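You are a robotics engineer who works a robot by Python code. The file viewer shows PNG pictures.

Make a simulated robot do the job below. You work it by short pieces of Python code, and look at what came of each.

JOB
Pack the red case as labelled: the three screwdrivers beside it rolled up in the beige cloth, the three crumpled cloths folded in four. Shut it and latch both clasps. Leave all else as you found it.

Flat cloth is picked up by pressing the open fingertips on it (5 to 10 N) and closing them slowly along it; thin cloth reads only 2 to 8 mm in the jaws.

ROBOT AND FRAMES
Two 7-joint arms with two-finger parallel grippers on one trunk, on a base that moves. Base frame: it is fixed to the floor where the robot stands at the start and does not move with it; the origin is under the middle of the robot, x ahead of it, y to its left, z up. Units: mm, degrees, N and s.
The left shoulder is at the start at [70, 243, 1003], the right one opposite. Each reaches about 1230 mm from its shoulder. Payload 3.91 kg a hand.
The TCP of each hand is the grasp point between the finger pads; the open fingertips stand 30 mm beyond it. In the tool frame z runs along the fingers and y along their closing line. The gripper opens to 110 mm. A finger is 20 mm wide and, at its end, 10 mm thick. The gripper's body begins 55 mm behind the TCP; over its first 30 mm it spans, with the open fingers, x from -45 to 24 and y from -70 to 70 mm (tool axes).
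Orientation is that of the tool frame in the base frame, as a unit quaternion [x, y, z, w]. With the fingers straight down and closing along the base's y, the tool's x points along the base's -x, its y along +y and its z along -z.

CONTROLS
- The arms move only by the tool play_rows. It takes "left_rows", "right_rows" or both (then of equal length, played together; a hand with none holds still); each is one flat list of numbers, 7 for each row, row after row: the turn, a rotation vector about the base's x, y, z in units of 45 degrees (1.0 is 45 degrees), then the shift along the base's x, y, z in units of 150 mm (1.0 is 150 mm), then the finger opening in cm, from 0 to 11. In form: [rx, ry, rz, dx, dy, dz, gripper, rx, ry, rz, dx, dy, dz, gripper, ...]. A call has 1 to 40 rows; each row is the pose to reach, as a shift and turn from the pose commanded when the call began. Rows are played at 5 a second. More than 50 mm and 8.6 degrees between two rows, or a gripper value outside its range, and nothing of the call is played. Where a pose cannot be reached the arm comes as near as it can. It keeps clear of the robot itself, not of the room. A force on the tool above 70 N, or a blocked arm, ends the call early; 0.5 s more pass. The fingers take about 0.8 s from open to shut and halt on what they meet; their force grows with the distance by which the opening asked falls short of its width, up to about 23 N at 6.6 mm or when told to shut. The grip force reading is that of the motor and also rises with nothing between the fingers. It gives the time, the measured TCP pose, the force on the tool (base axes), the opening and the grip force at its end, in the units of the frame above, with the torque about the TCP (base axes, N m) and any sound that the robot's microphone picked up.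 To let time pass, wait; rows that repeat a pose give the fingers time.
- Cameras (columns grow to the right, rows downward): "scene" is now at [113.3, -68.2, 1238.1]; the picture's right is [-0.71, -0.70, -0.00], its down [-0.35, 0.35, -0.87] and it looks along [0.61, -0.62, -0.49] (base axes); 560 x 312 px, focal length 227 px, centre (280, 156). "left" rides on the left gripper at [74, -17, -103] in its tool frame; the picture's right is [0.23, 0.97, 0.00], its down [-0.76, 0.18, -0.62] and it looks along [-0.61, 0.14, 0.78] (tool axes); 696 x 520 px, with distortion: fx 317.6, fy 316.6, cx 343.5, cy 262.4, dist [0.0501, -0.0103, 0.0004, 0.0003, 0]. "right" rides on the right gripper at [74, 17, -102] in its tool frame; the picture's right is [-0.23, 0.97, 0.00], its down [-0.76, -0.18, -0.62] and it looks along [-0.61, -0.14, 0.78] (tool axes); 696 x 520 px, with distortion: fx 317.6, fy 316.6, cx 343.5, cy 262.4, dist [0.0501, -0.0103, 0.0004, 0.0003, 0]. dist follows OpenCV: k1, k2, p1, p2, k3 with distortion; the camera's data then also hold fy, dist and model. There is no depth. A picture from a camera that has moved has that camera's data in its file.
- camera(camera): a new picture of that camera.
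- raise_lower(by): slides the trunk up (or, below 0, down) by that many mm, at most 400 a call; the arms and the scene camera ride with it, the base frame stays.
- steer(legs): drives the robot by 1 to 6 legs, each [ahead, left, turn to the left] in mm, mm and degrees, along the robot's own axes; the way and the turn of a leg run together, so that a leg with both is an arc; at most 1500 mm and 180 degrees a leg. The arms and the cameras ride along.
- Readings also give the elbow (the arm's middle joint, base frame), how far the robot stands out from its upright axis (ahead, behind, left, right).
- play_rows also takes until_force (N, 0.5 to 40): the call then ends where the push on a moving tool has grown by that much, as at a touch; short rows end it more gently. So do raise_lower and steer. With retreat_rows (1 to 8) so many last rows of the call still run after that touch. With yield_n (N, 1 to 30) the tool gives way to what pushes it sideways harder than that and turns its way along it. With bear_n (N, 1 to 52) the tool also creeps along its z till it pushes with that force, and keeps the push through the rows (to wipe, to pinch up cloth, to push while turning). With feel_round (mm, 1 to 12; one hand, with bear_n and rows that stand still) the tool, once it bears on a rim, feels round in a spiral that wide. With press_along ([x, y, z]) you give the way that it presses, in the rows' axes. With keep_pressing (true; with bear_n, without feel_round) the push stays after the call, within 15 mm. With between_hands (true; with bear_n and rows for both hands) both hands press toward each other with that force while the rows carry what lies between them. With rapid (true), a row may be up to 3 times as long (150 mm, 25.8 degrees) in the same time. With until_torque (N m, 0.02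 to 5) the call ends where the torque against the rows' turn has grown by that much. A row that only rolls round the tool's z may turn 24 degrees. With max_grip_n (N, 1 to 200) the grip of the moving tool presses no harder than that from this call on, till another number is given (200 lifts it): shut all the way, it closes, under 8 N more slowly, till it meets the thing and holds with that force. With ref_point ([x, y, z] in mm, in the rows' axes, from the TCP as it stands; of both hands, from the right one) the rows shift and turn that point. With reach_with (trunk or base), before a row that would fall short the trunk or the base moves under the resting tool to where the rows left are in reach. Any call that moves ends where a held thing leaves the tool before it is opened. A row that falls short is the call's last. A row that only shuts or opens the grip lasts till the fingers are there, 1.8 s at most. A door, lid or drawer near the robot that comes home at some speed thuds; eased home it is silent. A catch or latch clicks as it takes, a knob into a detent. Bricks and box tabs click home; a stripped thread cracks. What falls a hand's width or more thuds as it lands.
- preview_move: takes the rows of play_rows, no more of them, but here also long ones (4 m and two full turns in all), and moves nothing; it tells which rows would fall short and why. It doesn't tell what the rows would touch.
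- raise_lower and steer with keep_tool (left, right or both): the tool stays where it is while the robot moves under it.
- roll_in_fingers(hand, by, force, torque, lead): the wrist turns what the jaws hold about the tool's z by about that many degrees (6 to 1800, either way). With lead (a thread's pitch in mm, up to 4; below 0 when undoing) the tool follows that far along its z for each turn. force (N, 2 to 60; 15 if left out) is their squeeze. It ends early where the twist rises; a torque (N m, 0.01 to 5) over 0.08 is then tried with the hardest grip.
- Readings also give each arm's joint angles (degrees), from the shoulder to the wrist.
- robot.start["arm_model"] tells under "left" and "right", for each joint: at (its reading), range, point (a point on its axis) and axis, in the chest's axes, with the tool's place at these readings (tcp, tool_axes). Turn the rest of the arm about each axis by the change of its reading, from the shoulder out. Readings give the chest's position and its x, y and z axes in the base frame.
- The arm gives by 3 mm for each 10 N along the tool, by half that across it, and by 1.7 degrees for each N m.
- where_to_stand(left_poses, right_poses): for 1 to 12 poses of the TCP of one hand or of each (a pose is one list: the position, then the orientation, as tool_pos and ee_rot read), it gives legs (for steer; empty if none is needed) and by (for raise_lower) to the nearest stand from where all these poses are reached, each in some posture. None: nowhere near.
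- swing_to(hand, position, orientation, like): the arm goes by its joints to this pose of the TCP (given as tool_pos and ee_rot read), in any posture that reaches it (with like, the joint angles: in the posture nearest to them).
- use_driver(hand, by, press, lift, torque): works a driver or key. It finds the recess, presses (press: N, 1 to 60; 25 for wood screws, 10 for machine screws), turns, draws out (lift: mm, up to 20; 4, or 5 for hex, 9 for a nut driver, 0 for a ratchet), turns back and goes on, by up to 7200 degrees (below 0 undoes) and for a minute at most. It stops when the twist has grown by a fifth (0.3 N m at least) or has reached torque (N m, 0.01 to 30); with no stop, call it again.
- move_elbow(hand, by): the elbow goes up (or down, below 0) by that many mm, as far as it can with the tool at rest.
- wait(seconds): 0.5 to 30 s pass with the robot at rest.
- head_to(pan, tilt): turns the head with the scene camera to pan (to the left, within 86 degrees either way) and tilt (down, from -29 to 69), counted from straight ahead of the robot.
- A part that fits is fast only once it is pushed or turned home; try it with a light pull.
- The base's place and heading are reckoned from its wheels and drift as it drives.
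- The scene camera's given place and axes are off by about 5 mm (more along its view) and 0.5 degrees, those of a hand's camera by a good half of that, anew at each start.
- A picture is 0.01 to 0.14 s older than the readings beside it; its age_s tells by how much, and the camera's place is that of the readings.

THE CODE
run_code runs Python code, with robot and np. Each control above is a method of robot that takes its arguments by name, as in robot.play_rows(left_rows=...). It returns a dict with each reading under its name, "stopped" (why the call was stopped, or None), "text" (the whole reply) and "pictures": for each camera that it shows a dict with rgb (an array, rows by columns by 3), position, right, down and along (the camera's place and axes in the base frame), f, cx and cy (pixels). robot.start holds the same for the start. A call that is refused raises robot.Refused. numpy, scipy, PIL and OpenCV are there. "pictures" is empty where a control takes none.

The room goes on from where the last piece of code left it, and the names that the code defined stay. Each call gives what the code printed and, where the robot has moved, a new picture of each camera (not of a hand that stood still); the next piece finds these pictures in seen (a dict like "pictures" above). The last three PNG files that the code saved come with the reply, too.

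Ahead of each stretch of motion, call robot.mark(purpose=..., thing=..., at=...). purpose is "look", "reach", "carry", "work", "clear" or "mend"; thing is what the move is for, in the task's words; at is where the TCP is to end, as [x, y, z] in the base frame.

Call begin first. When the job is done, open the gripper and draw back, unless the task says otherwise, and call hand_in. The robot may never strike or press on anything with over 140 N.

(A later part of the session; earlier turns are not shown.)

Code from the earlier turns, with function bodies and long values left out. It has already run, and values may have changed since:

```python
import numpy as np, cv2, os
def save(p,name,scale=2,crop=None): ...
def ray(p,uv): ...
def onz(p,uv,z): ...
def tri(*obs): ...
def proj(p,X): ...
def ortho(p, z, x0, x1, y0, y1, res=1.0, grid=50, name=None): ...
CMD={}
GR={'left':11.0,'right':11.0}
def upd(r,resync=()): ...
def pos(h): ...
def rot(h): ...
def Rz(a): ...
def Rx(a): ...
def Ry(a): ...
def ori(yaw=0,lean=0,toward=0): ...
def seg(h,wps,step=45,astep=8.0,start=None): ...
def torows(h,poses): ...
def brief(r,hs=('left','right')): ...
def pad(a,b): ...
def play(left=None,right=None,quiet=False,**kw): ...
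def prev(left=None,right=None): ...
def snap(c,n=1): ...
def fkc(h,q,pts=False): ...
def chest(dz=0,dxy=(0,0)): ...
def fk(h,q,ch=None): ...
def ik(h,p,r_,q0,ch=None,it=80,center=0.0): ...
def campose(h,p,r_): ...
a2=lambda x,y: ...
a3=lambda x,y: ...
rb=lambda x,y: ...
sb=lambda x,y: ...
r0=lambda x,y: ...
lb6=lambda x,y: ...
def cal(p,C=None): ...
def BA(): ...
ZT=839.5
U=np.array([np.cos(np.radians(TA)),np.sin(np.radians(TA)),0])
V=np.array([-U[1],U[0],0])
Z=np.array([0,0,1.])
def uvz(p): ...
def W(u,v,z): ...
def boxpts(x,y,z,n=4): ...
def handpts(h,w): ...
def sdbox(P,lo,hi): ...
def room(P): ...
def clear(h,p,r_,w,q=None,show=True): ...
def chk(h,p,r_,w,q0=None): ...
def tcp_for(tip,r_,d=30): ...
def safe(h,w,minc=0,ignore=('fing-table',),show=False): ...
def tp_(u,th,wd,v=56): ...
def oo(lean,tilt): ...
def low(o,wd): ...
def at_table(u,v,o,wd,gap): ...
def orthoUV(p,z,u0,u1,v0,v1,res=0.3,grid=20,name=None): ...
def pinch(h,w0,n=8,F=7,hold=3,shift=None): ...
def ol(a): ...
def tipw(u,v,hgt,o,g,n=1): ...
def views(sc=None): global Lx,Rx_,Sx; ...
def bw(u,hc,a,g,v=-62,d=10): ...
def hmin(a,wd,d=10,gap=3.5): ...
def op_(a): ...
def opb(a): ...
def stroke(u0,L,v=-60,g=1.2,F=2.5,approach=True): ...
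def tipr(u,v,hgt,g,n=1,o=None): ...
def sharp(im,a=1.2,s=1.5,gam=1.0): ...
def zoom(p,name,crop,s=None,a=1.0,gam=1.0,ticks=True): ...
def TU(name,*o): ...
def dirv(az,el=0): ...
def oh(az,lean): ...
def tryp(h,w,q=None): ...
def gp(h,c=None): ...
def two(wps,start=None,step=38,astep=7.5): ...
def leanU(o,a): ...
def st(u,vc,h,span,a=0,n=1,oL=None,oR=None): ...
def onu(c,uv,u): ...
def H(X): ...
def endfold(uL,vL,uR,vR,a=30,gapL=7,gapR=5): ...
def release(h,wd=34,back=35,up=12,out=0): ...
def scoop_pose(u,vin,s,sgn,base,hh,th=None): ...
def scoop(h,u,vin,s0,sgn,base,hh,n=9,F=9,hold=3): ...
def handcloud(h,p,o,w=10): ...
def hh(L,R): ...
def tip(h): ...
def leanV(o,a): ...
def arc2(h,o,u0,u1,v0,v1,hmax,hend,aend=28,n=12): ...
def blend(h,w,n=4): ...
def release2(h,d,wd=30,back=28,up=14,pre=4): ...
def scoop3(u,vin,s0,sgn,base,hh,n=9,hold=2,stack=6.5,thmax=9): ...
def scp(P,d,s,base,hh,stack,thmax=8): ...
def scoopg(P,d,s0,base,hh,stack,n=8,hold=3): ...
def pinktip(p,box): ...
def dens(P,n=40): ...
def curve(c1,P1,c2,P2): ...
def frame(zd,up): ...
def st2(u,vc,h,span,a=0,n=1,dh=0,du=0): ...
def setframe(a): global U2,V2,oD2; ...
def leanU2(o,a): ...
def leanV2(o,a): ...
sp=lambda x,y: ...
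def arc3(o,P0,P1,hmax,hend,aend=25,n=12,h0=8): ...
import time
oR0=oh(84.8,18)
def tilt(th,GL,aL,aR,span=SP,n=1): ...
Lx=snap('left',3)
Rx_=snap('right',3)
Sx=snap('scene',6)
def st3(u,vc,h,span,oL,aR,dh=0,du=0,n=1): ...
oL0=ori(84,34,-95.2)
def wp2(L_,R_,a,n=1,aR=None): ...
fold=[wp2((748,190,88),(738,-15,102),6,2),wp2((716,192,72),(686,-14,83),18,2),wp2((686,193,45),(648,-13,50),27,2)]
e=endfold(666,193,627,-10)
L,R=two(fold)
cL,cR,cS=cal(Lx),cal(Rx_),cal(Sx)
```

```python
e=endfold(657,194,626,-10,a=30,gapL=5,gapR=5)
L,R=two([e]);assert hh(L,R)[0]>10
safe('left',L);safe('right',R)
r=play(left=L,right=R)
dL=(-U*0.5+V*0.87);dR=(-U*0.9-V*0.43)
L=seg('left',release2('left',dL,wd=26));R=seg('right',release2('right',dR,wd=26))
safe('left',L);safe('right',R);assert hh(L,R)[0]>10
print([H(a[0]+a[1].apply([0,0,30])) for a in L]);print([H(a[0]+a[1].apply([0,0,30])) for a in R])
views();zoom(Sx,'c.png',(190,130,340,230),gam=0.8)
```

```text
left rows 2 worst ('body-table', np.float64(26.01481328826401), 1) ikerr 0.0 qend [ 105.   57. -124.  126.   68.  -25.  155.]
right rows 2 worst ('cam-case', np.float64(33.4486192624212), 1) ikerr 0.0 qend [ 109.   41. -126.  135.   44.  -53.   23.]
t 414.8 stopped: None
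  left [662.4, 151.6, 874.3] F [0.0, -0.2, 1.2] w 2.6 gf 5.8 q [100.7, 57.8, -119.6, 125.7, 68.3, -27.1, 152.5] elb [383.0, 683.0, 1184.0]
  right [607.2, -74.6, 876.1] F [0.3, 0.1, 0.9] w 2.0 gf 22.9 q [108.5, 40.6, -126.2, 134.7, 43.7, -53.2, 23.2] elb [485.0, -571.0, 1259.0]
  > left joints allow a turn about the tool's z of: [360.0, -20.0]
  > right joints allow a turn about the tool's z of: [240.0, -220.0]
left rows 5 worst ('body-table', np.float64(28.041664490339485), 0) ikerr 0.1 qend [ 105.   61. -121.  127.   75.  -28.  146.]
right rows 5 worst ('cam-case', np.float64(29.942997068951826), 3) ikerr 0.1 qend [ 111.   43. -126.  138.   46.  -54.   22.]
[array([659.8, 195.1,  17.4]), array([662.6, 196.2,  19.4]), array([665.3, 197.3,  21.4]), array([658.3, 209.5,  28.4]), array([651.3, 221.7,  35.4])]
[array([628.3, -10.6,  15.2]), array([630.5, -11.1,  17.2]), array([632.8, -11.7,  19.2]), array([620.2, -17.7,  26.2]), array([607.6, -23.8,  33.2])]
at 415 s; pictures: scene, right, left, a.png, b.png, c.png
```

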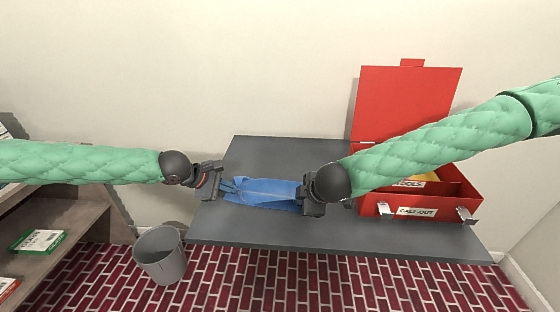

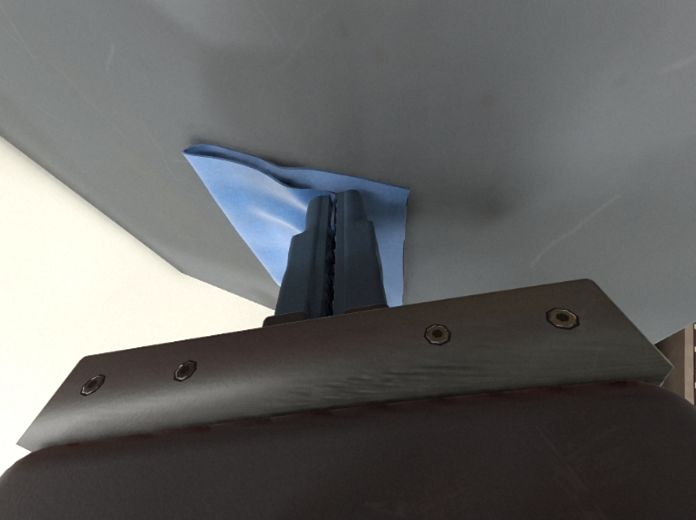

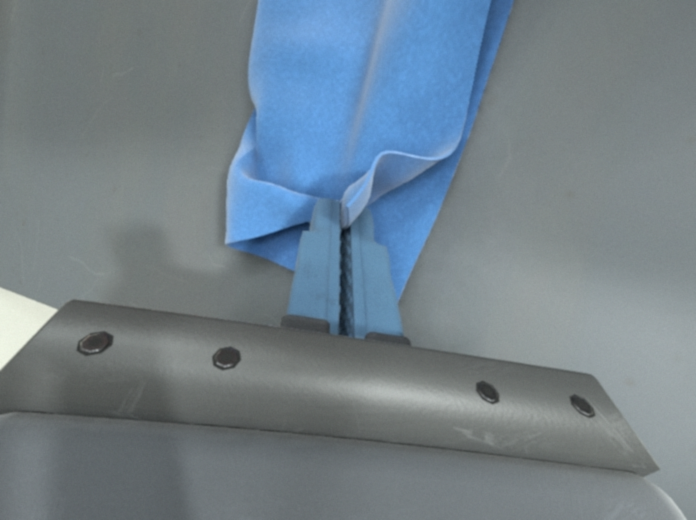

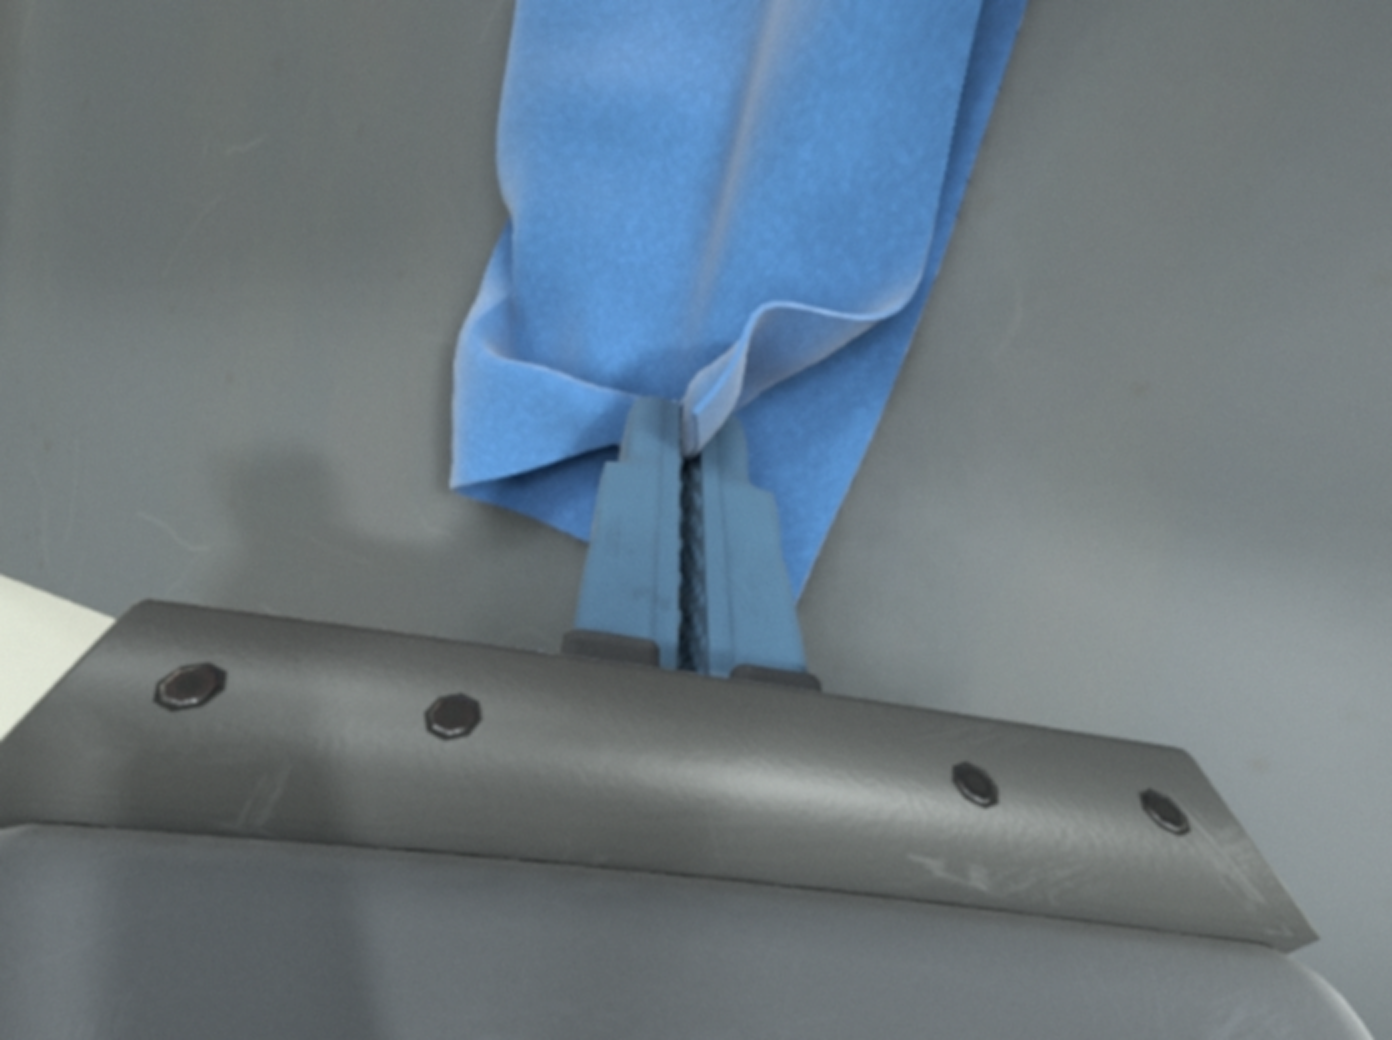

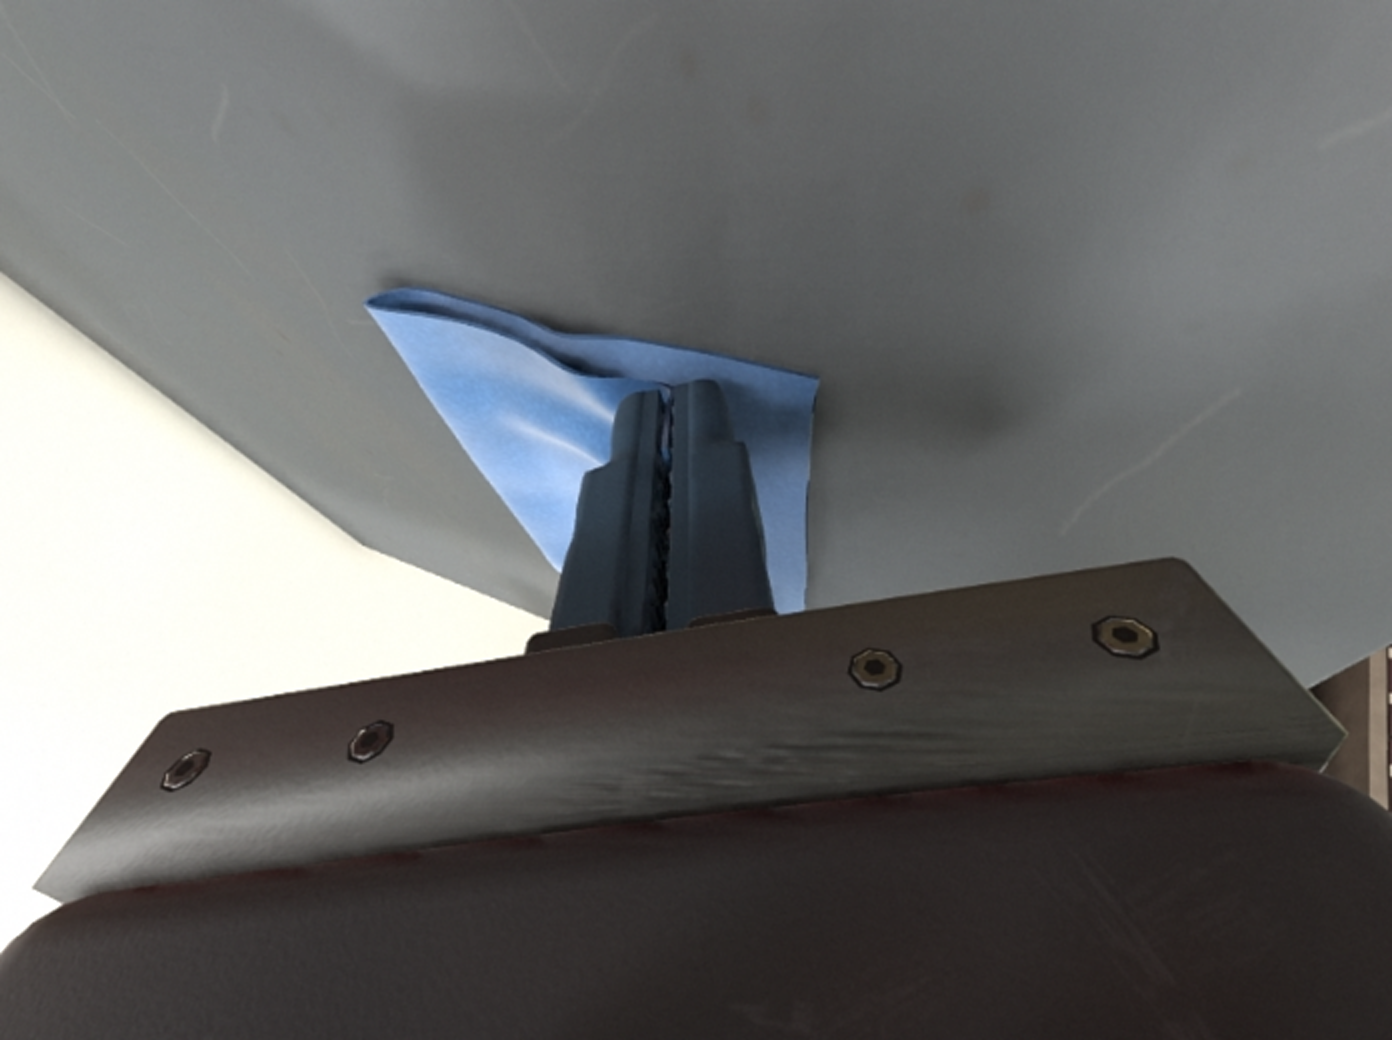

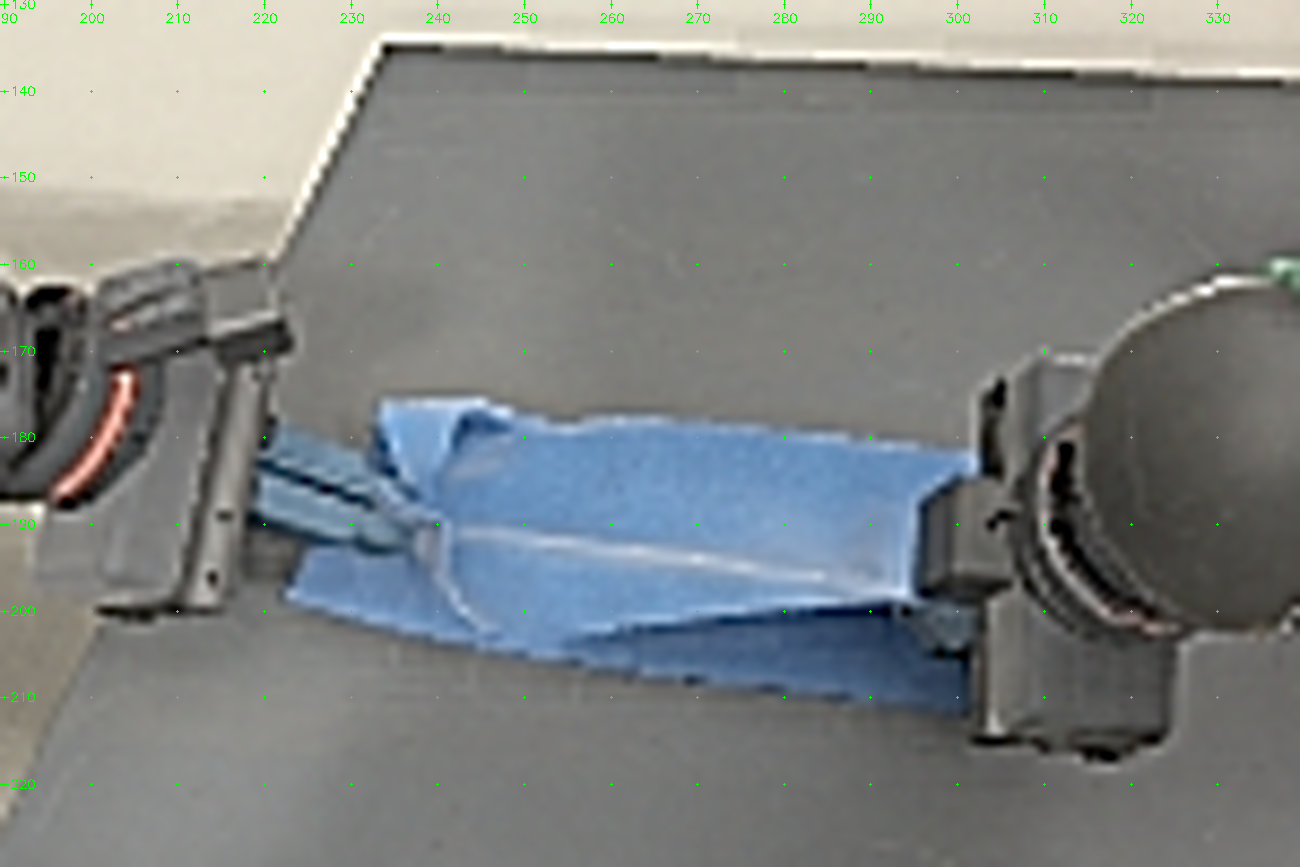

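```python
setframe(-3)
L=seg('left',release2('left',dL,wd=26,back=34)+[tipw(665,225,85,ori(55,18,-95.2),3.0),tipw(735,150,115,ori(0,0,0),3.8)])
R=seg('right',release2('right',dR,wd=26)+[tipw(610,-22,70,ori(50,8,60),3.2),tipw(615,-15,75,oD2,3.5)])
safe('left',L);safe('right',R);print(len(L),len(R),hh(L,R));assert hh(L,R)[0]>10
robot.mark(purpose='clear',thing='blue cloth, folded once',at=L[-1][0].round().tolist())
r=play(left=L,right=R)
views();zoom(Sx,'c.png',(190,130,340,230),gam=0.8)
```

```text
left rows 18 worst ('body-table', np.float64(28.041664490339485), 0) ikerr 0.1 qend [ 113.   32. -117.  105.  106.  -73.   66.]
right rows 20 worst ('cam-case', np.float64(29.942997068951826), 3) ikerr 0.1 qend [ 117.   34. -122.  123.  102.  -65.   88.]
18 20 (54, 17)
t 420.1 stopped: None
  left [746.3, 83.4, 981.7] F [-0.5, -0.2, -0.6] w 38.9 gf 0.1 q [112.5, 32.5, -116.0, 104.6, 105.6, -72.9, 65.1] elb [514.0, 505.0, 1309.0]
  right [611.0, -70.6, 943.6] F [-0.2, 0.3, 0.3] w 34.6 gf 0.0 q [117.1, 33.3, -122.1, 122.5, 101.1, -64.9, 88.9] elb [497.0, -513.0, 1338.0]
  > left joints allow a turn about the tool's z of: [240.0, -120.0]
  > right joints allow a turn about the tool's z of: [90.0, -260.0]
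at 420 s; pictures: scene, right, left, a.png, b.png, c.png
```

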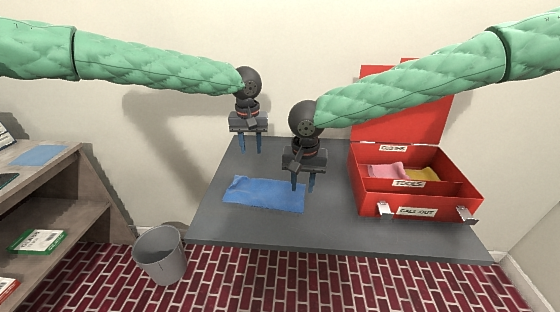

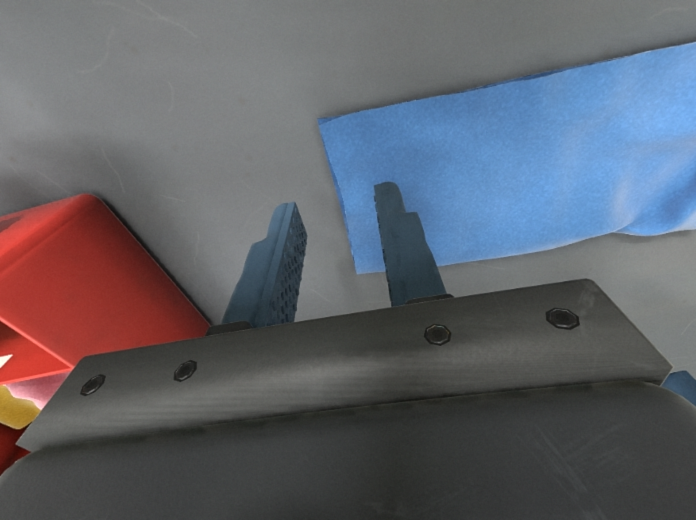

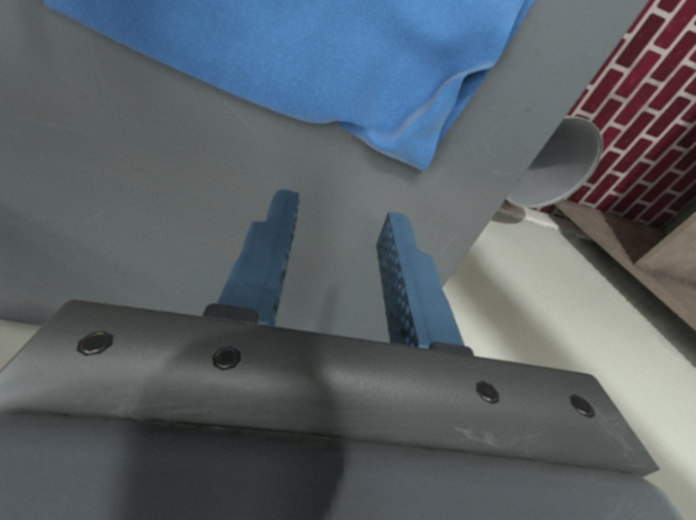

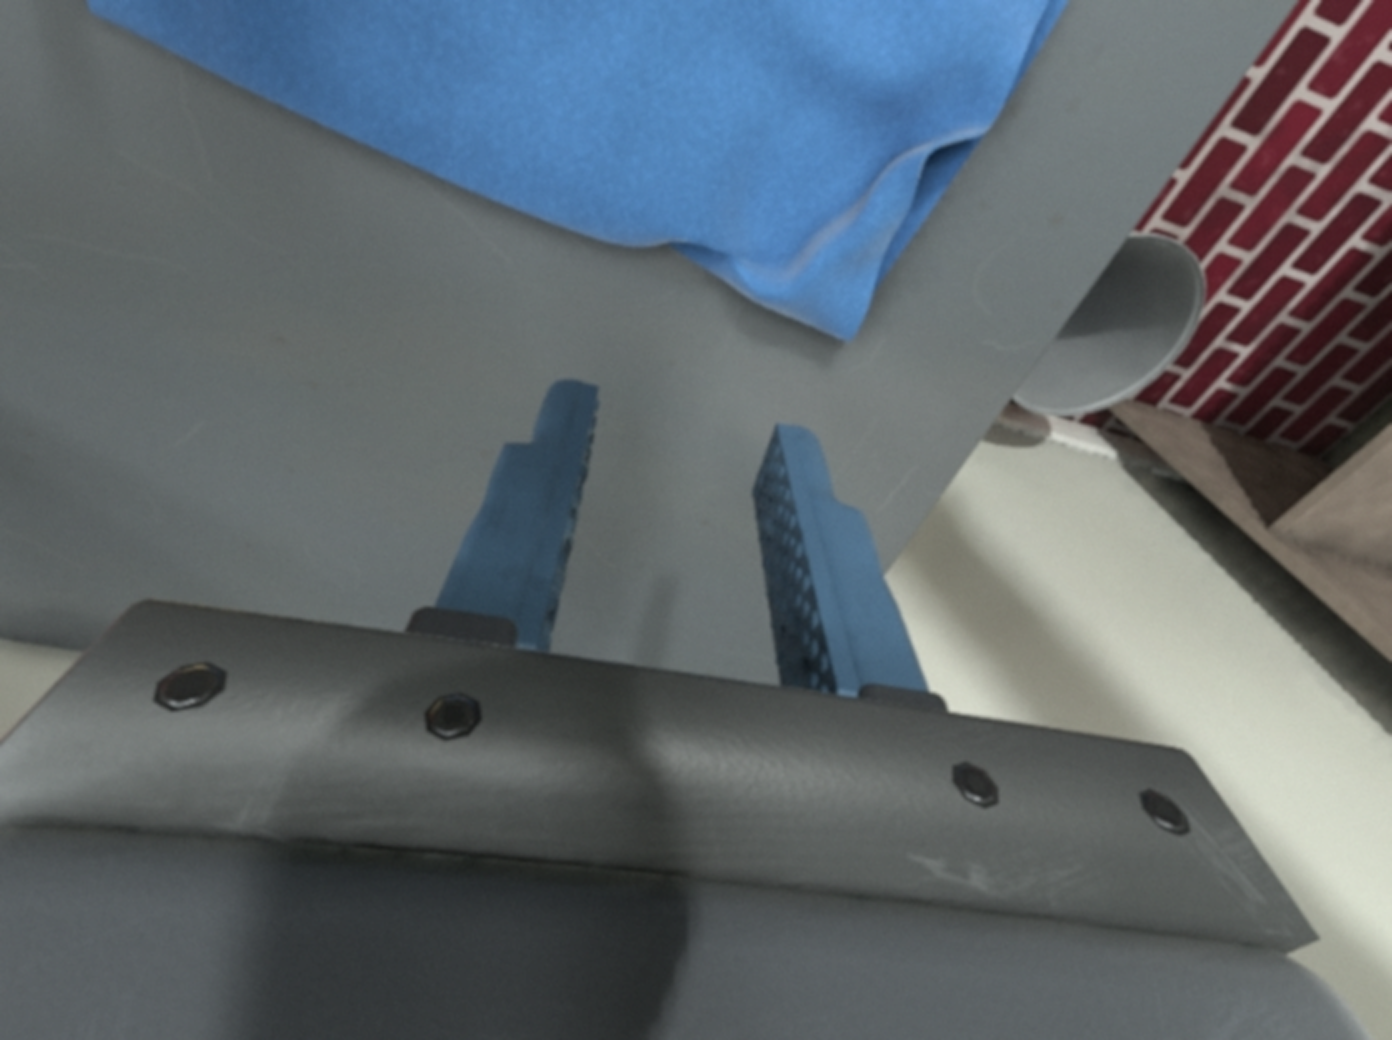

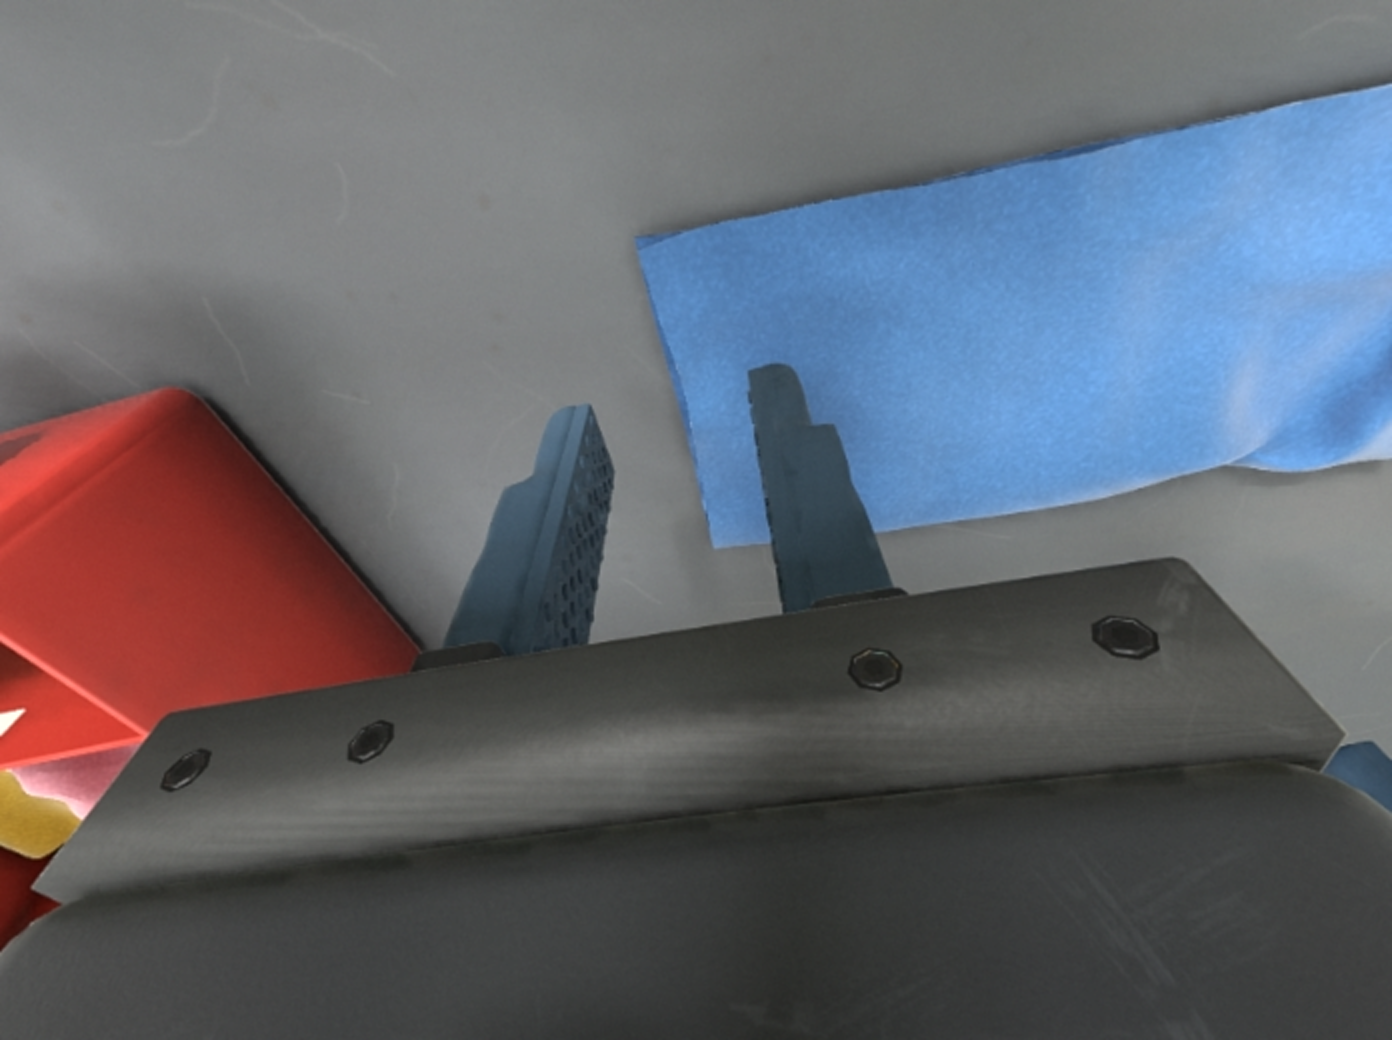

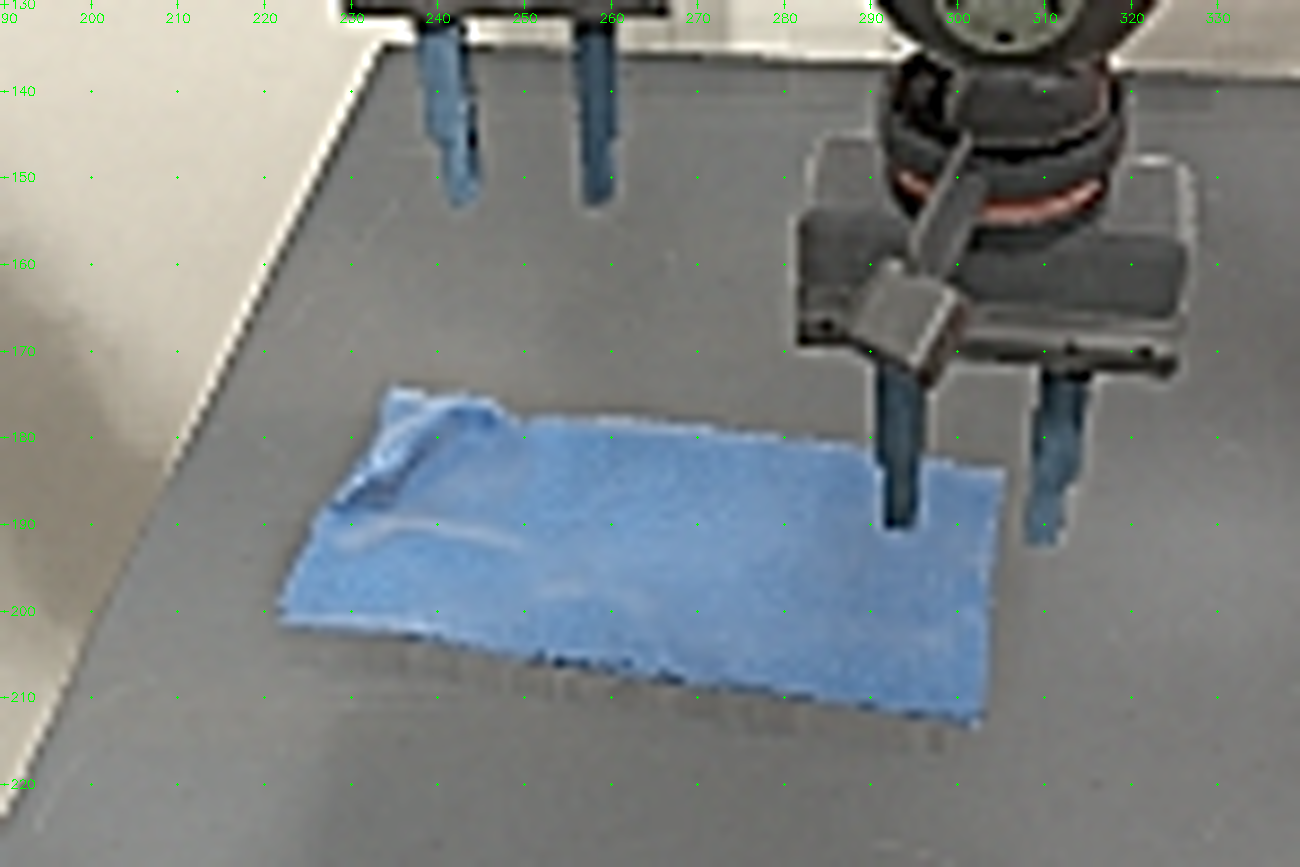

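```python
cL,cR,cS=cal(Lx),cal(Rx_),cal(Sx)
orthoUV(cR,ZT+3,570,780,-50,260,0.3,20,'a.png')
orthoUV(cL,ZT+3,570,780,-50,260,0.3,20,'b.png')
print('nearR',H(onz(cR,(318.5,118.5),ZT+2)),'farR',H(onz(cR,(356.5,274),ZT+4)),H(onz(cL,(44,4),ZT+4)))
print('farL',H(onz(cL,(424,171),ZT+6)),'nearL',H(onz(cS,(221.5,201.5),ZT+3)))
print('nearR scene',H(onz(cS,(303,213),ZT+2)))
```

```text
nearR [591.5 -22.9   2. ] farR [715.9 -33.    4. ] [716.9 -32.4   4. ]
farL [737.8 215.6   6. ] nearL [616.1 228.4   3. ]
nearR scene [591.7 -23.4   2. ]
at 420 s; pictures: a.png, b.png
```

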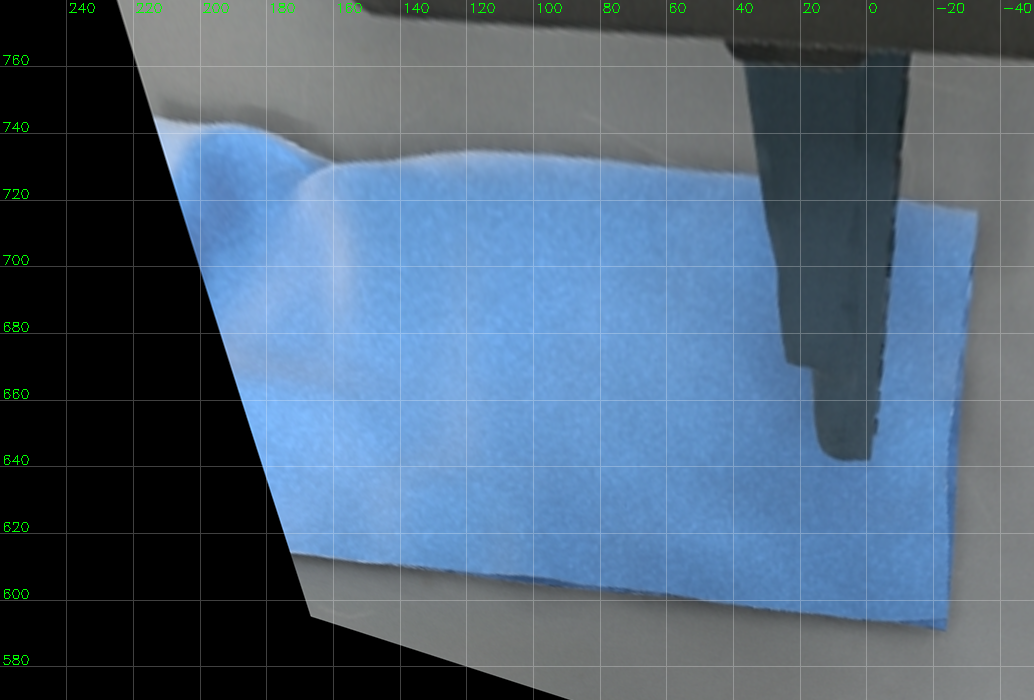

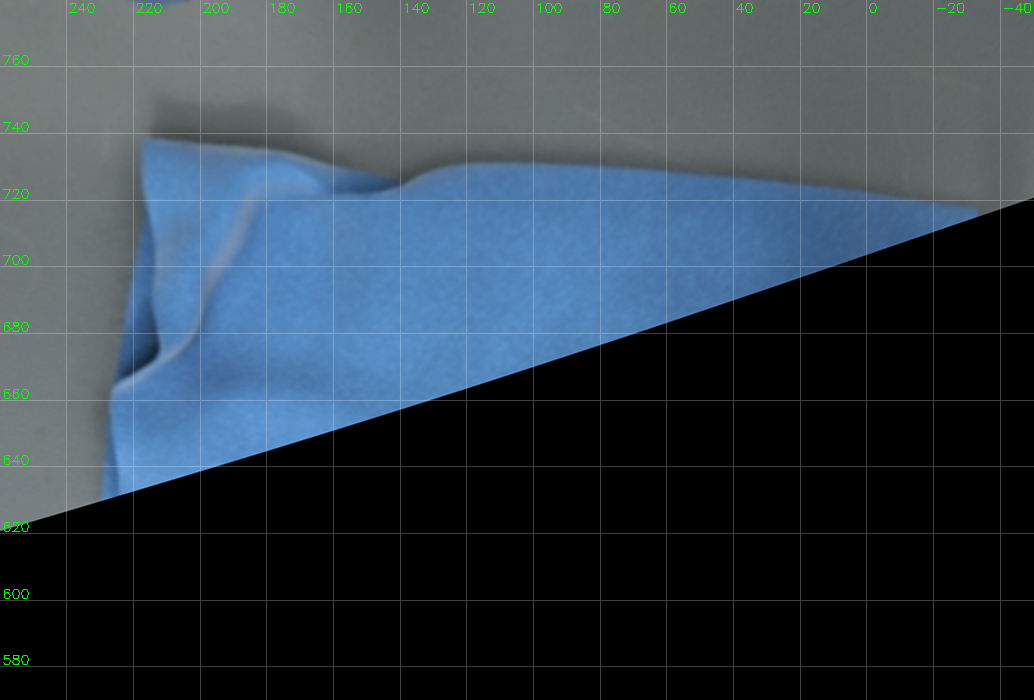

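```python
setframe(-5)
PR=(608.8,2.6);PL=(704.0,-4.5)
w=scoopg(PR,V2,35,oD2,3.8,2.5,n=7)
ap=seg('right',[(w[0][0]+Z*14,w[0][1],3.5,2),(w[0][0]+Z*1.5,w[0][1],3.5,2)])
safe('right',ap+w);print(hh([CMD['left']+(GR['left'],)],ap+w))
robot.mark(purpose='reach',thing='near corner of the blue strip',at=w[-1][0].round().tolist())
play(right=ap)
r=play(right=w,bear_n=9)
print(tip('right'))
views();zoom(Rx_,'a.png',(230,100,470,340),gam=0.9)
```

```text
right rows 15 worst ('body-table', np.float64(80.03991908830972), 13) ikerr 0.1 qend [ 111.   34. -124.  124.   92.  -55.   94.]
(63, 0)
t 421.2 stopped: None
  right [603.1, -71.9, 872.5] F [-0.2, 0.4, 0.5] w 34.6 gf 0.1 q [111.9, 33.4, -125.0, 123.3, 93.4, -58.6, 93.7] elb [512.0, -515.0, 1296.0]
  > right joints allow a turn about the tool's z of: [80.0, -260.0]
t 423.7 stopped: None
  right [605.3, -57.3, 872.3] F [-1.7, -0.5, 7.1] w 2.6 gf 10.1 q [110.3, 34.4, -123.4, 123.5, 91.6, -55.2, 94.6] elb [512.0, -522.0, 1284.0]
  > right joints allow a turn about the tool's z of: [80.0, -260.0]
[608.7   1.9   3.1]
at 424 s; pictures: scene, right, b.png, c.png, a.png
```

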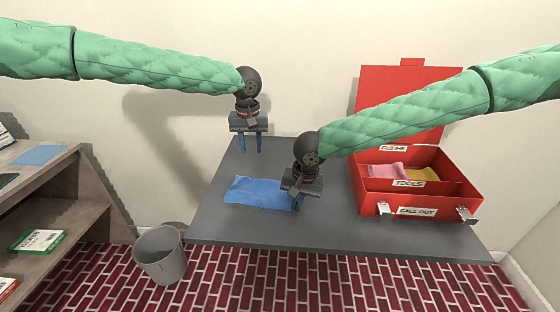

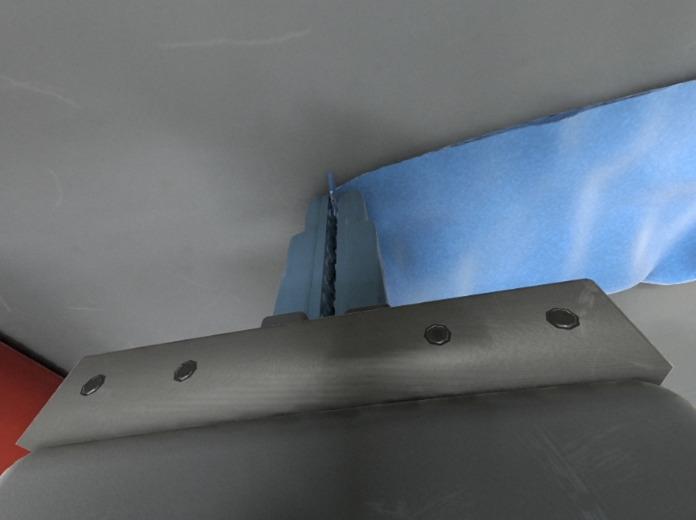

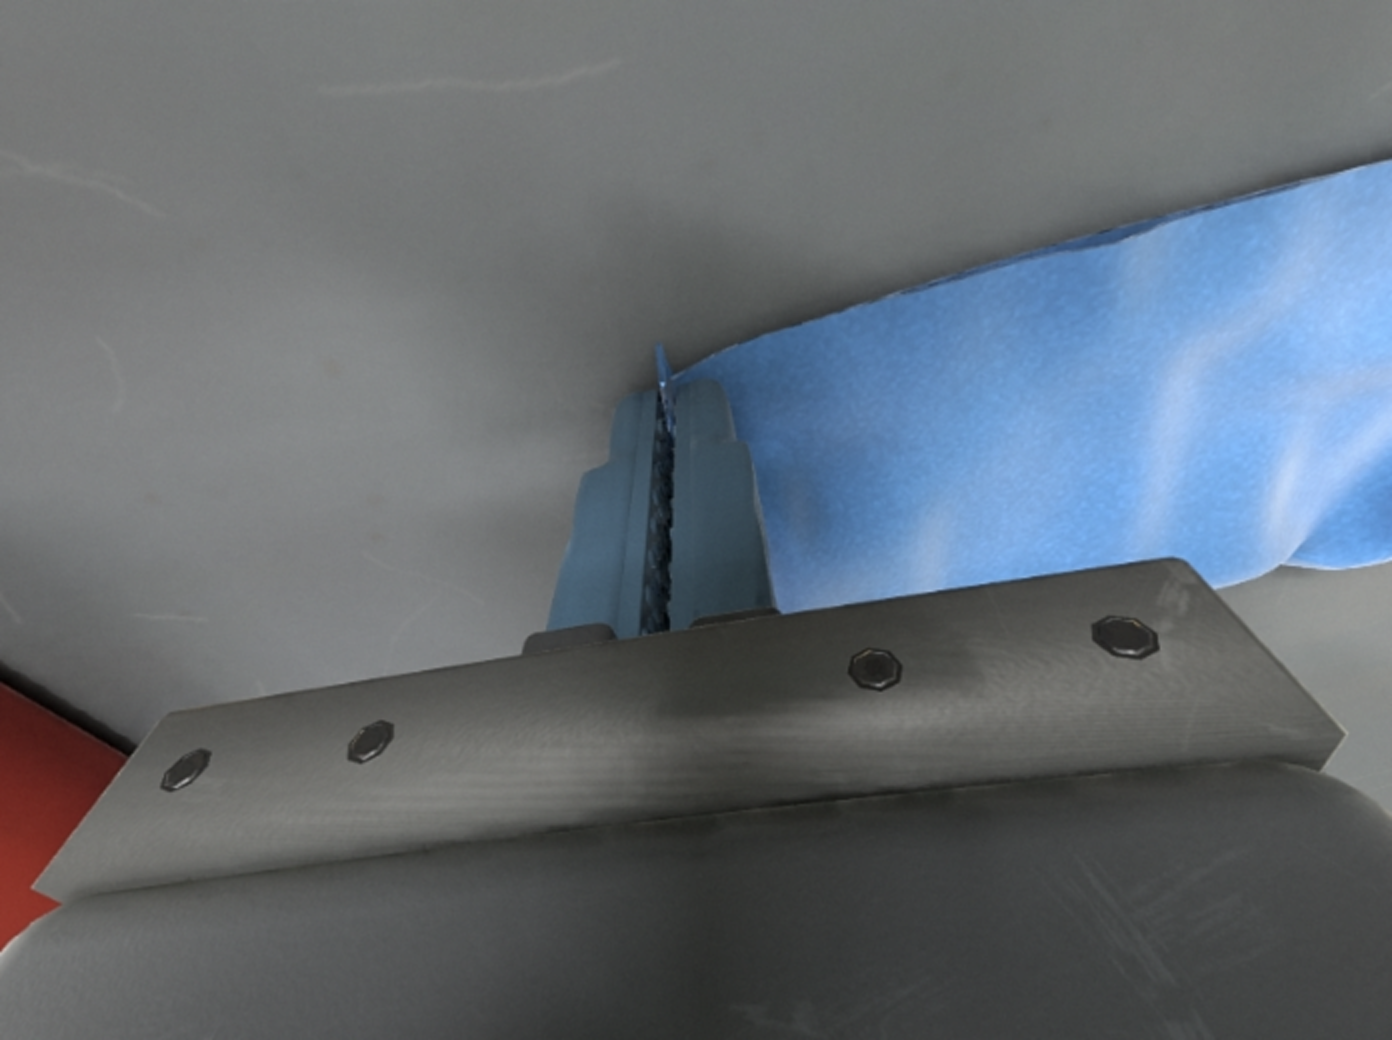

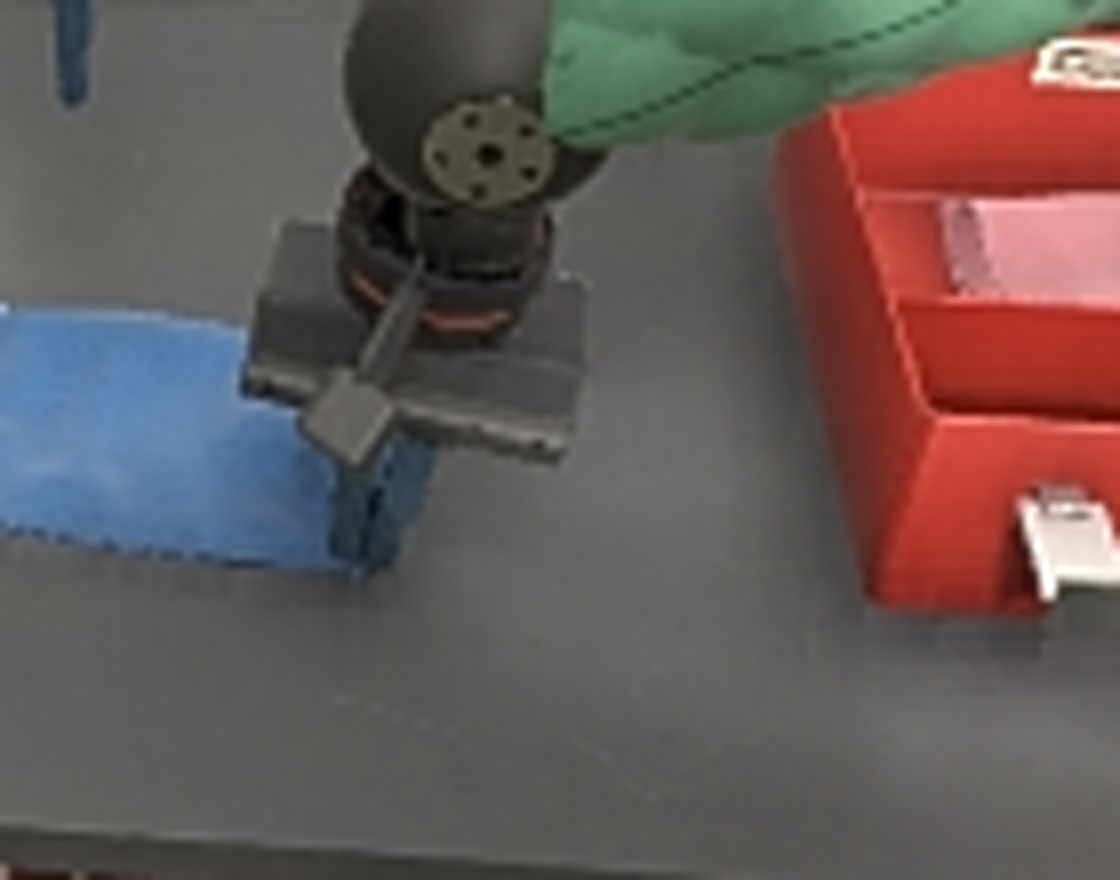

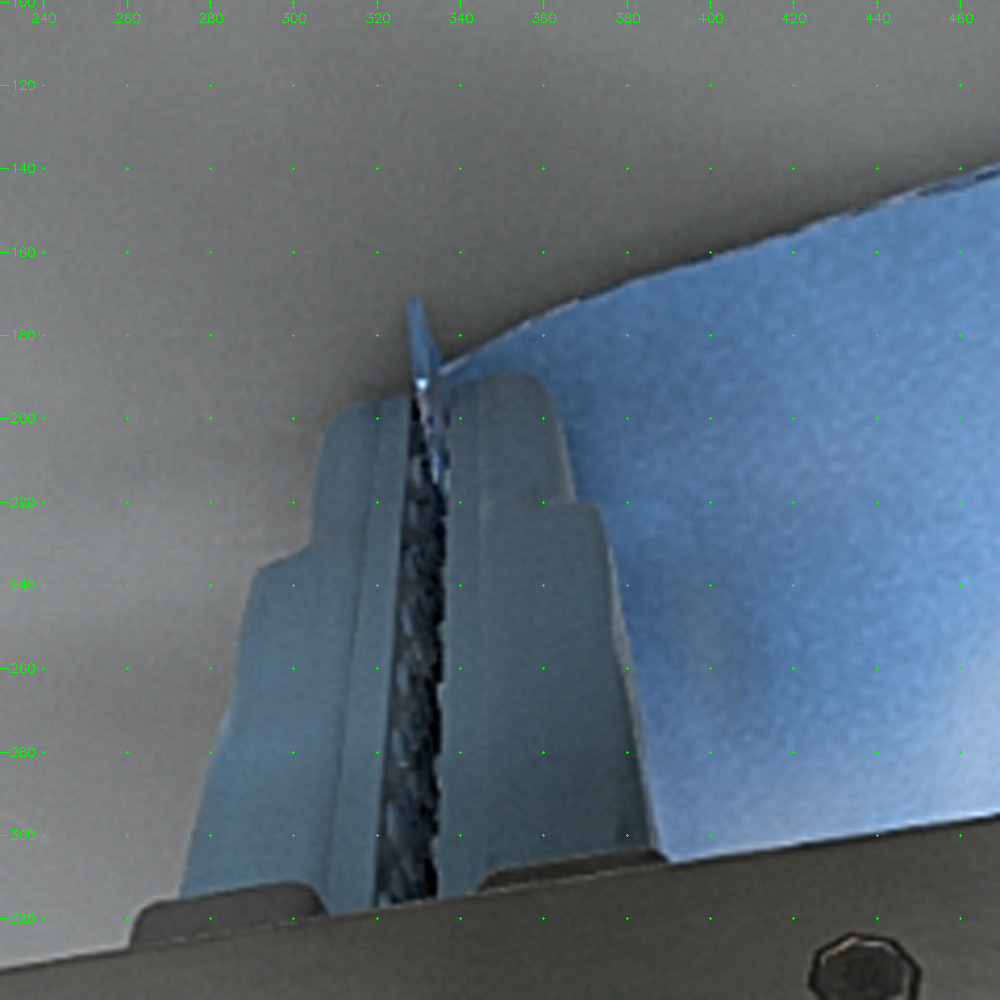

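```python
oRf=leanU2(oD2,19);oLf=leanU2(oD2,-22)
R=seg('right',[tipw(608,2,8.5,oRf,0,4)])
wl=scoopg(PL,V2,38,oLf,8.5,2.0,n=7,hold=4)
L=seg('left',[(wl[0][0]+Z*85+U*25+V*70,leanU2(oD2,-14),3.8,3),(wl[0][0]+Z*35+U*6,wl[0][1],3.8,3)])
print(hh(L,R),hh(wl,R[-1:]));assert hh(L,R)[0]>10
safe('left',L+wl);safe('right',R)
robot.mark(purpose='reach',thing='far corner of the blue strip',at=wl[-1][0].round().tolist())
r=play(left=L,right=R)
views();zoom(Sx,'c.png',(190,110,340,230),gam=0.8)
```

```text
(52, 1) (36, 10)
left rows 18 worst ('body-table', np.float64(61.91753862185226), 16) ikerr 0.2 qend [ 102.   11. -116.   89.  119.  -85.   60.]
right rows 4 worst ('body-table', np.float64(80.25487960704379), 0) ikerr 0.0 qend [ 115.   27. -128.  130.   72.  -63.  115.]
t 425.4 stopped: None
  left [715.2, -91.3, 907.4] F [-0.6, 0.0, -0.4] w 38.9 gf 0.1 q [102.2, 12.5, -113.0, 88.3, 121.4, -83.9, 57.0] elb [596.0, 326.0, 1241.0]
  right [596.6, -51.8, 874.6] F [0.1, 0.0, 2.2] w 2.6 gf 10.0 q [114.2, 27.1, -127.3, 129.2, 71.3, -63.2, 114.6] elb [531.0, -462.0, 1324.0]
  > left joints allow a turn about the tool's z of: [230.0, -140.0]
  > right joints allow a turn about the tool's z of: [60.0, -290.0]
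at 425 s; pictures: scene, right, left, a.png, b.png, c.png
```

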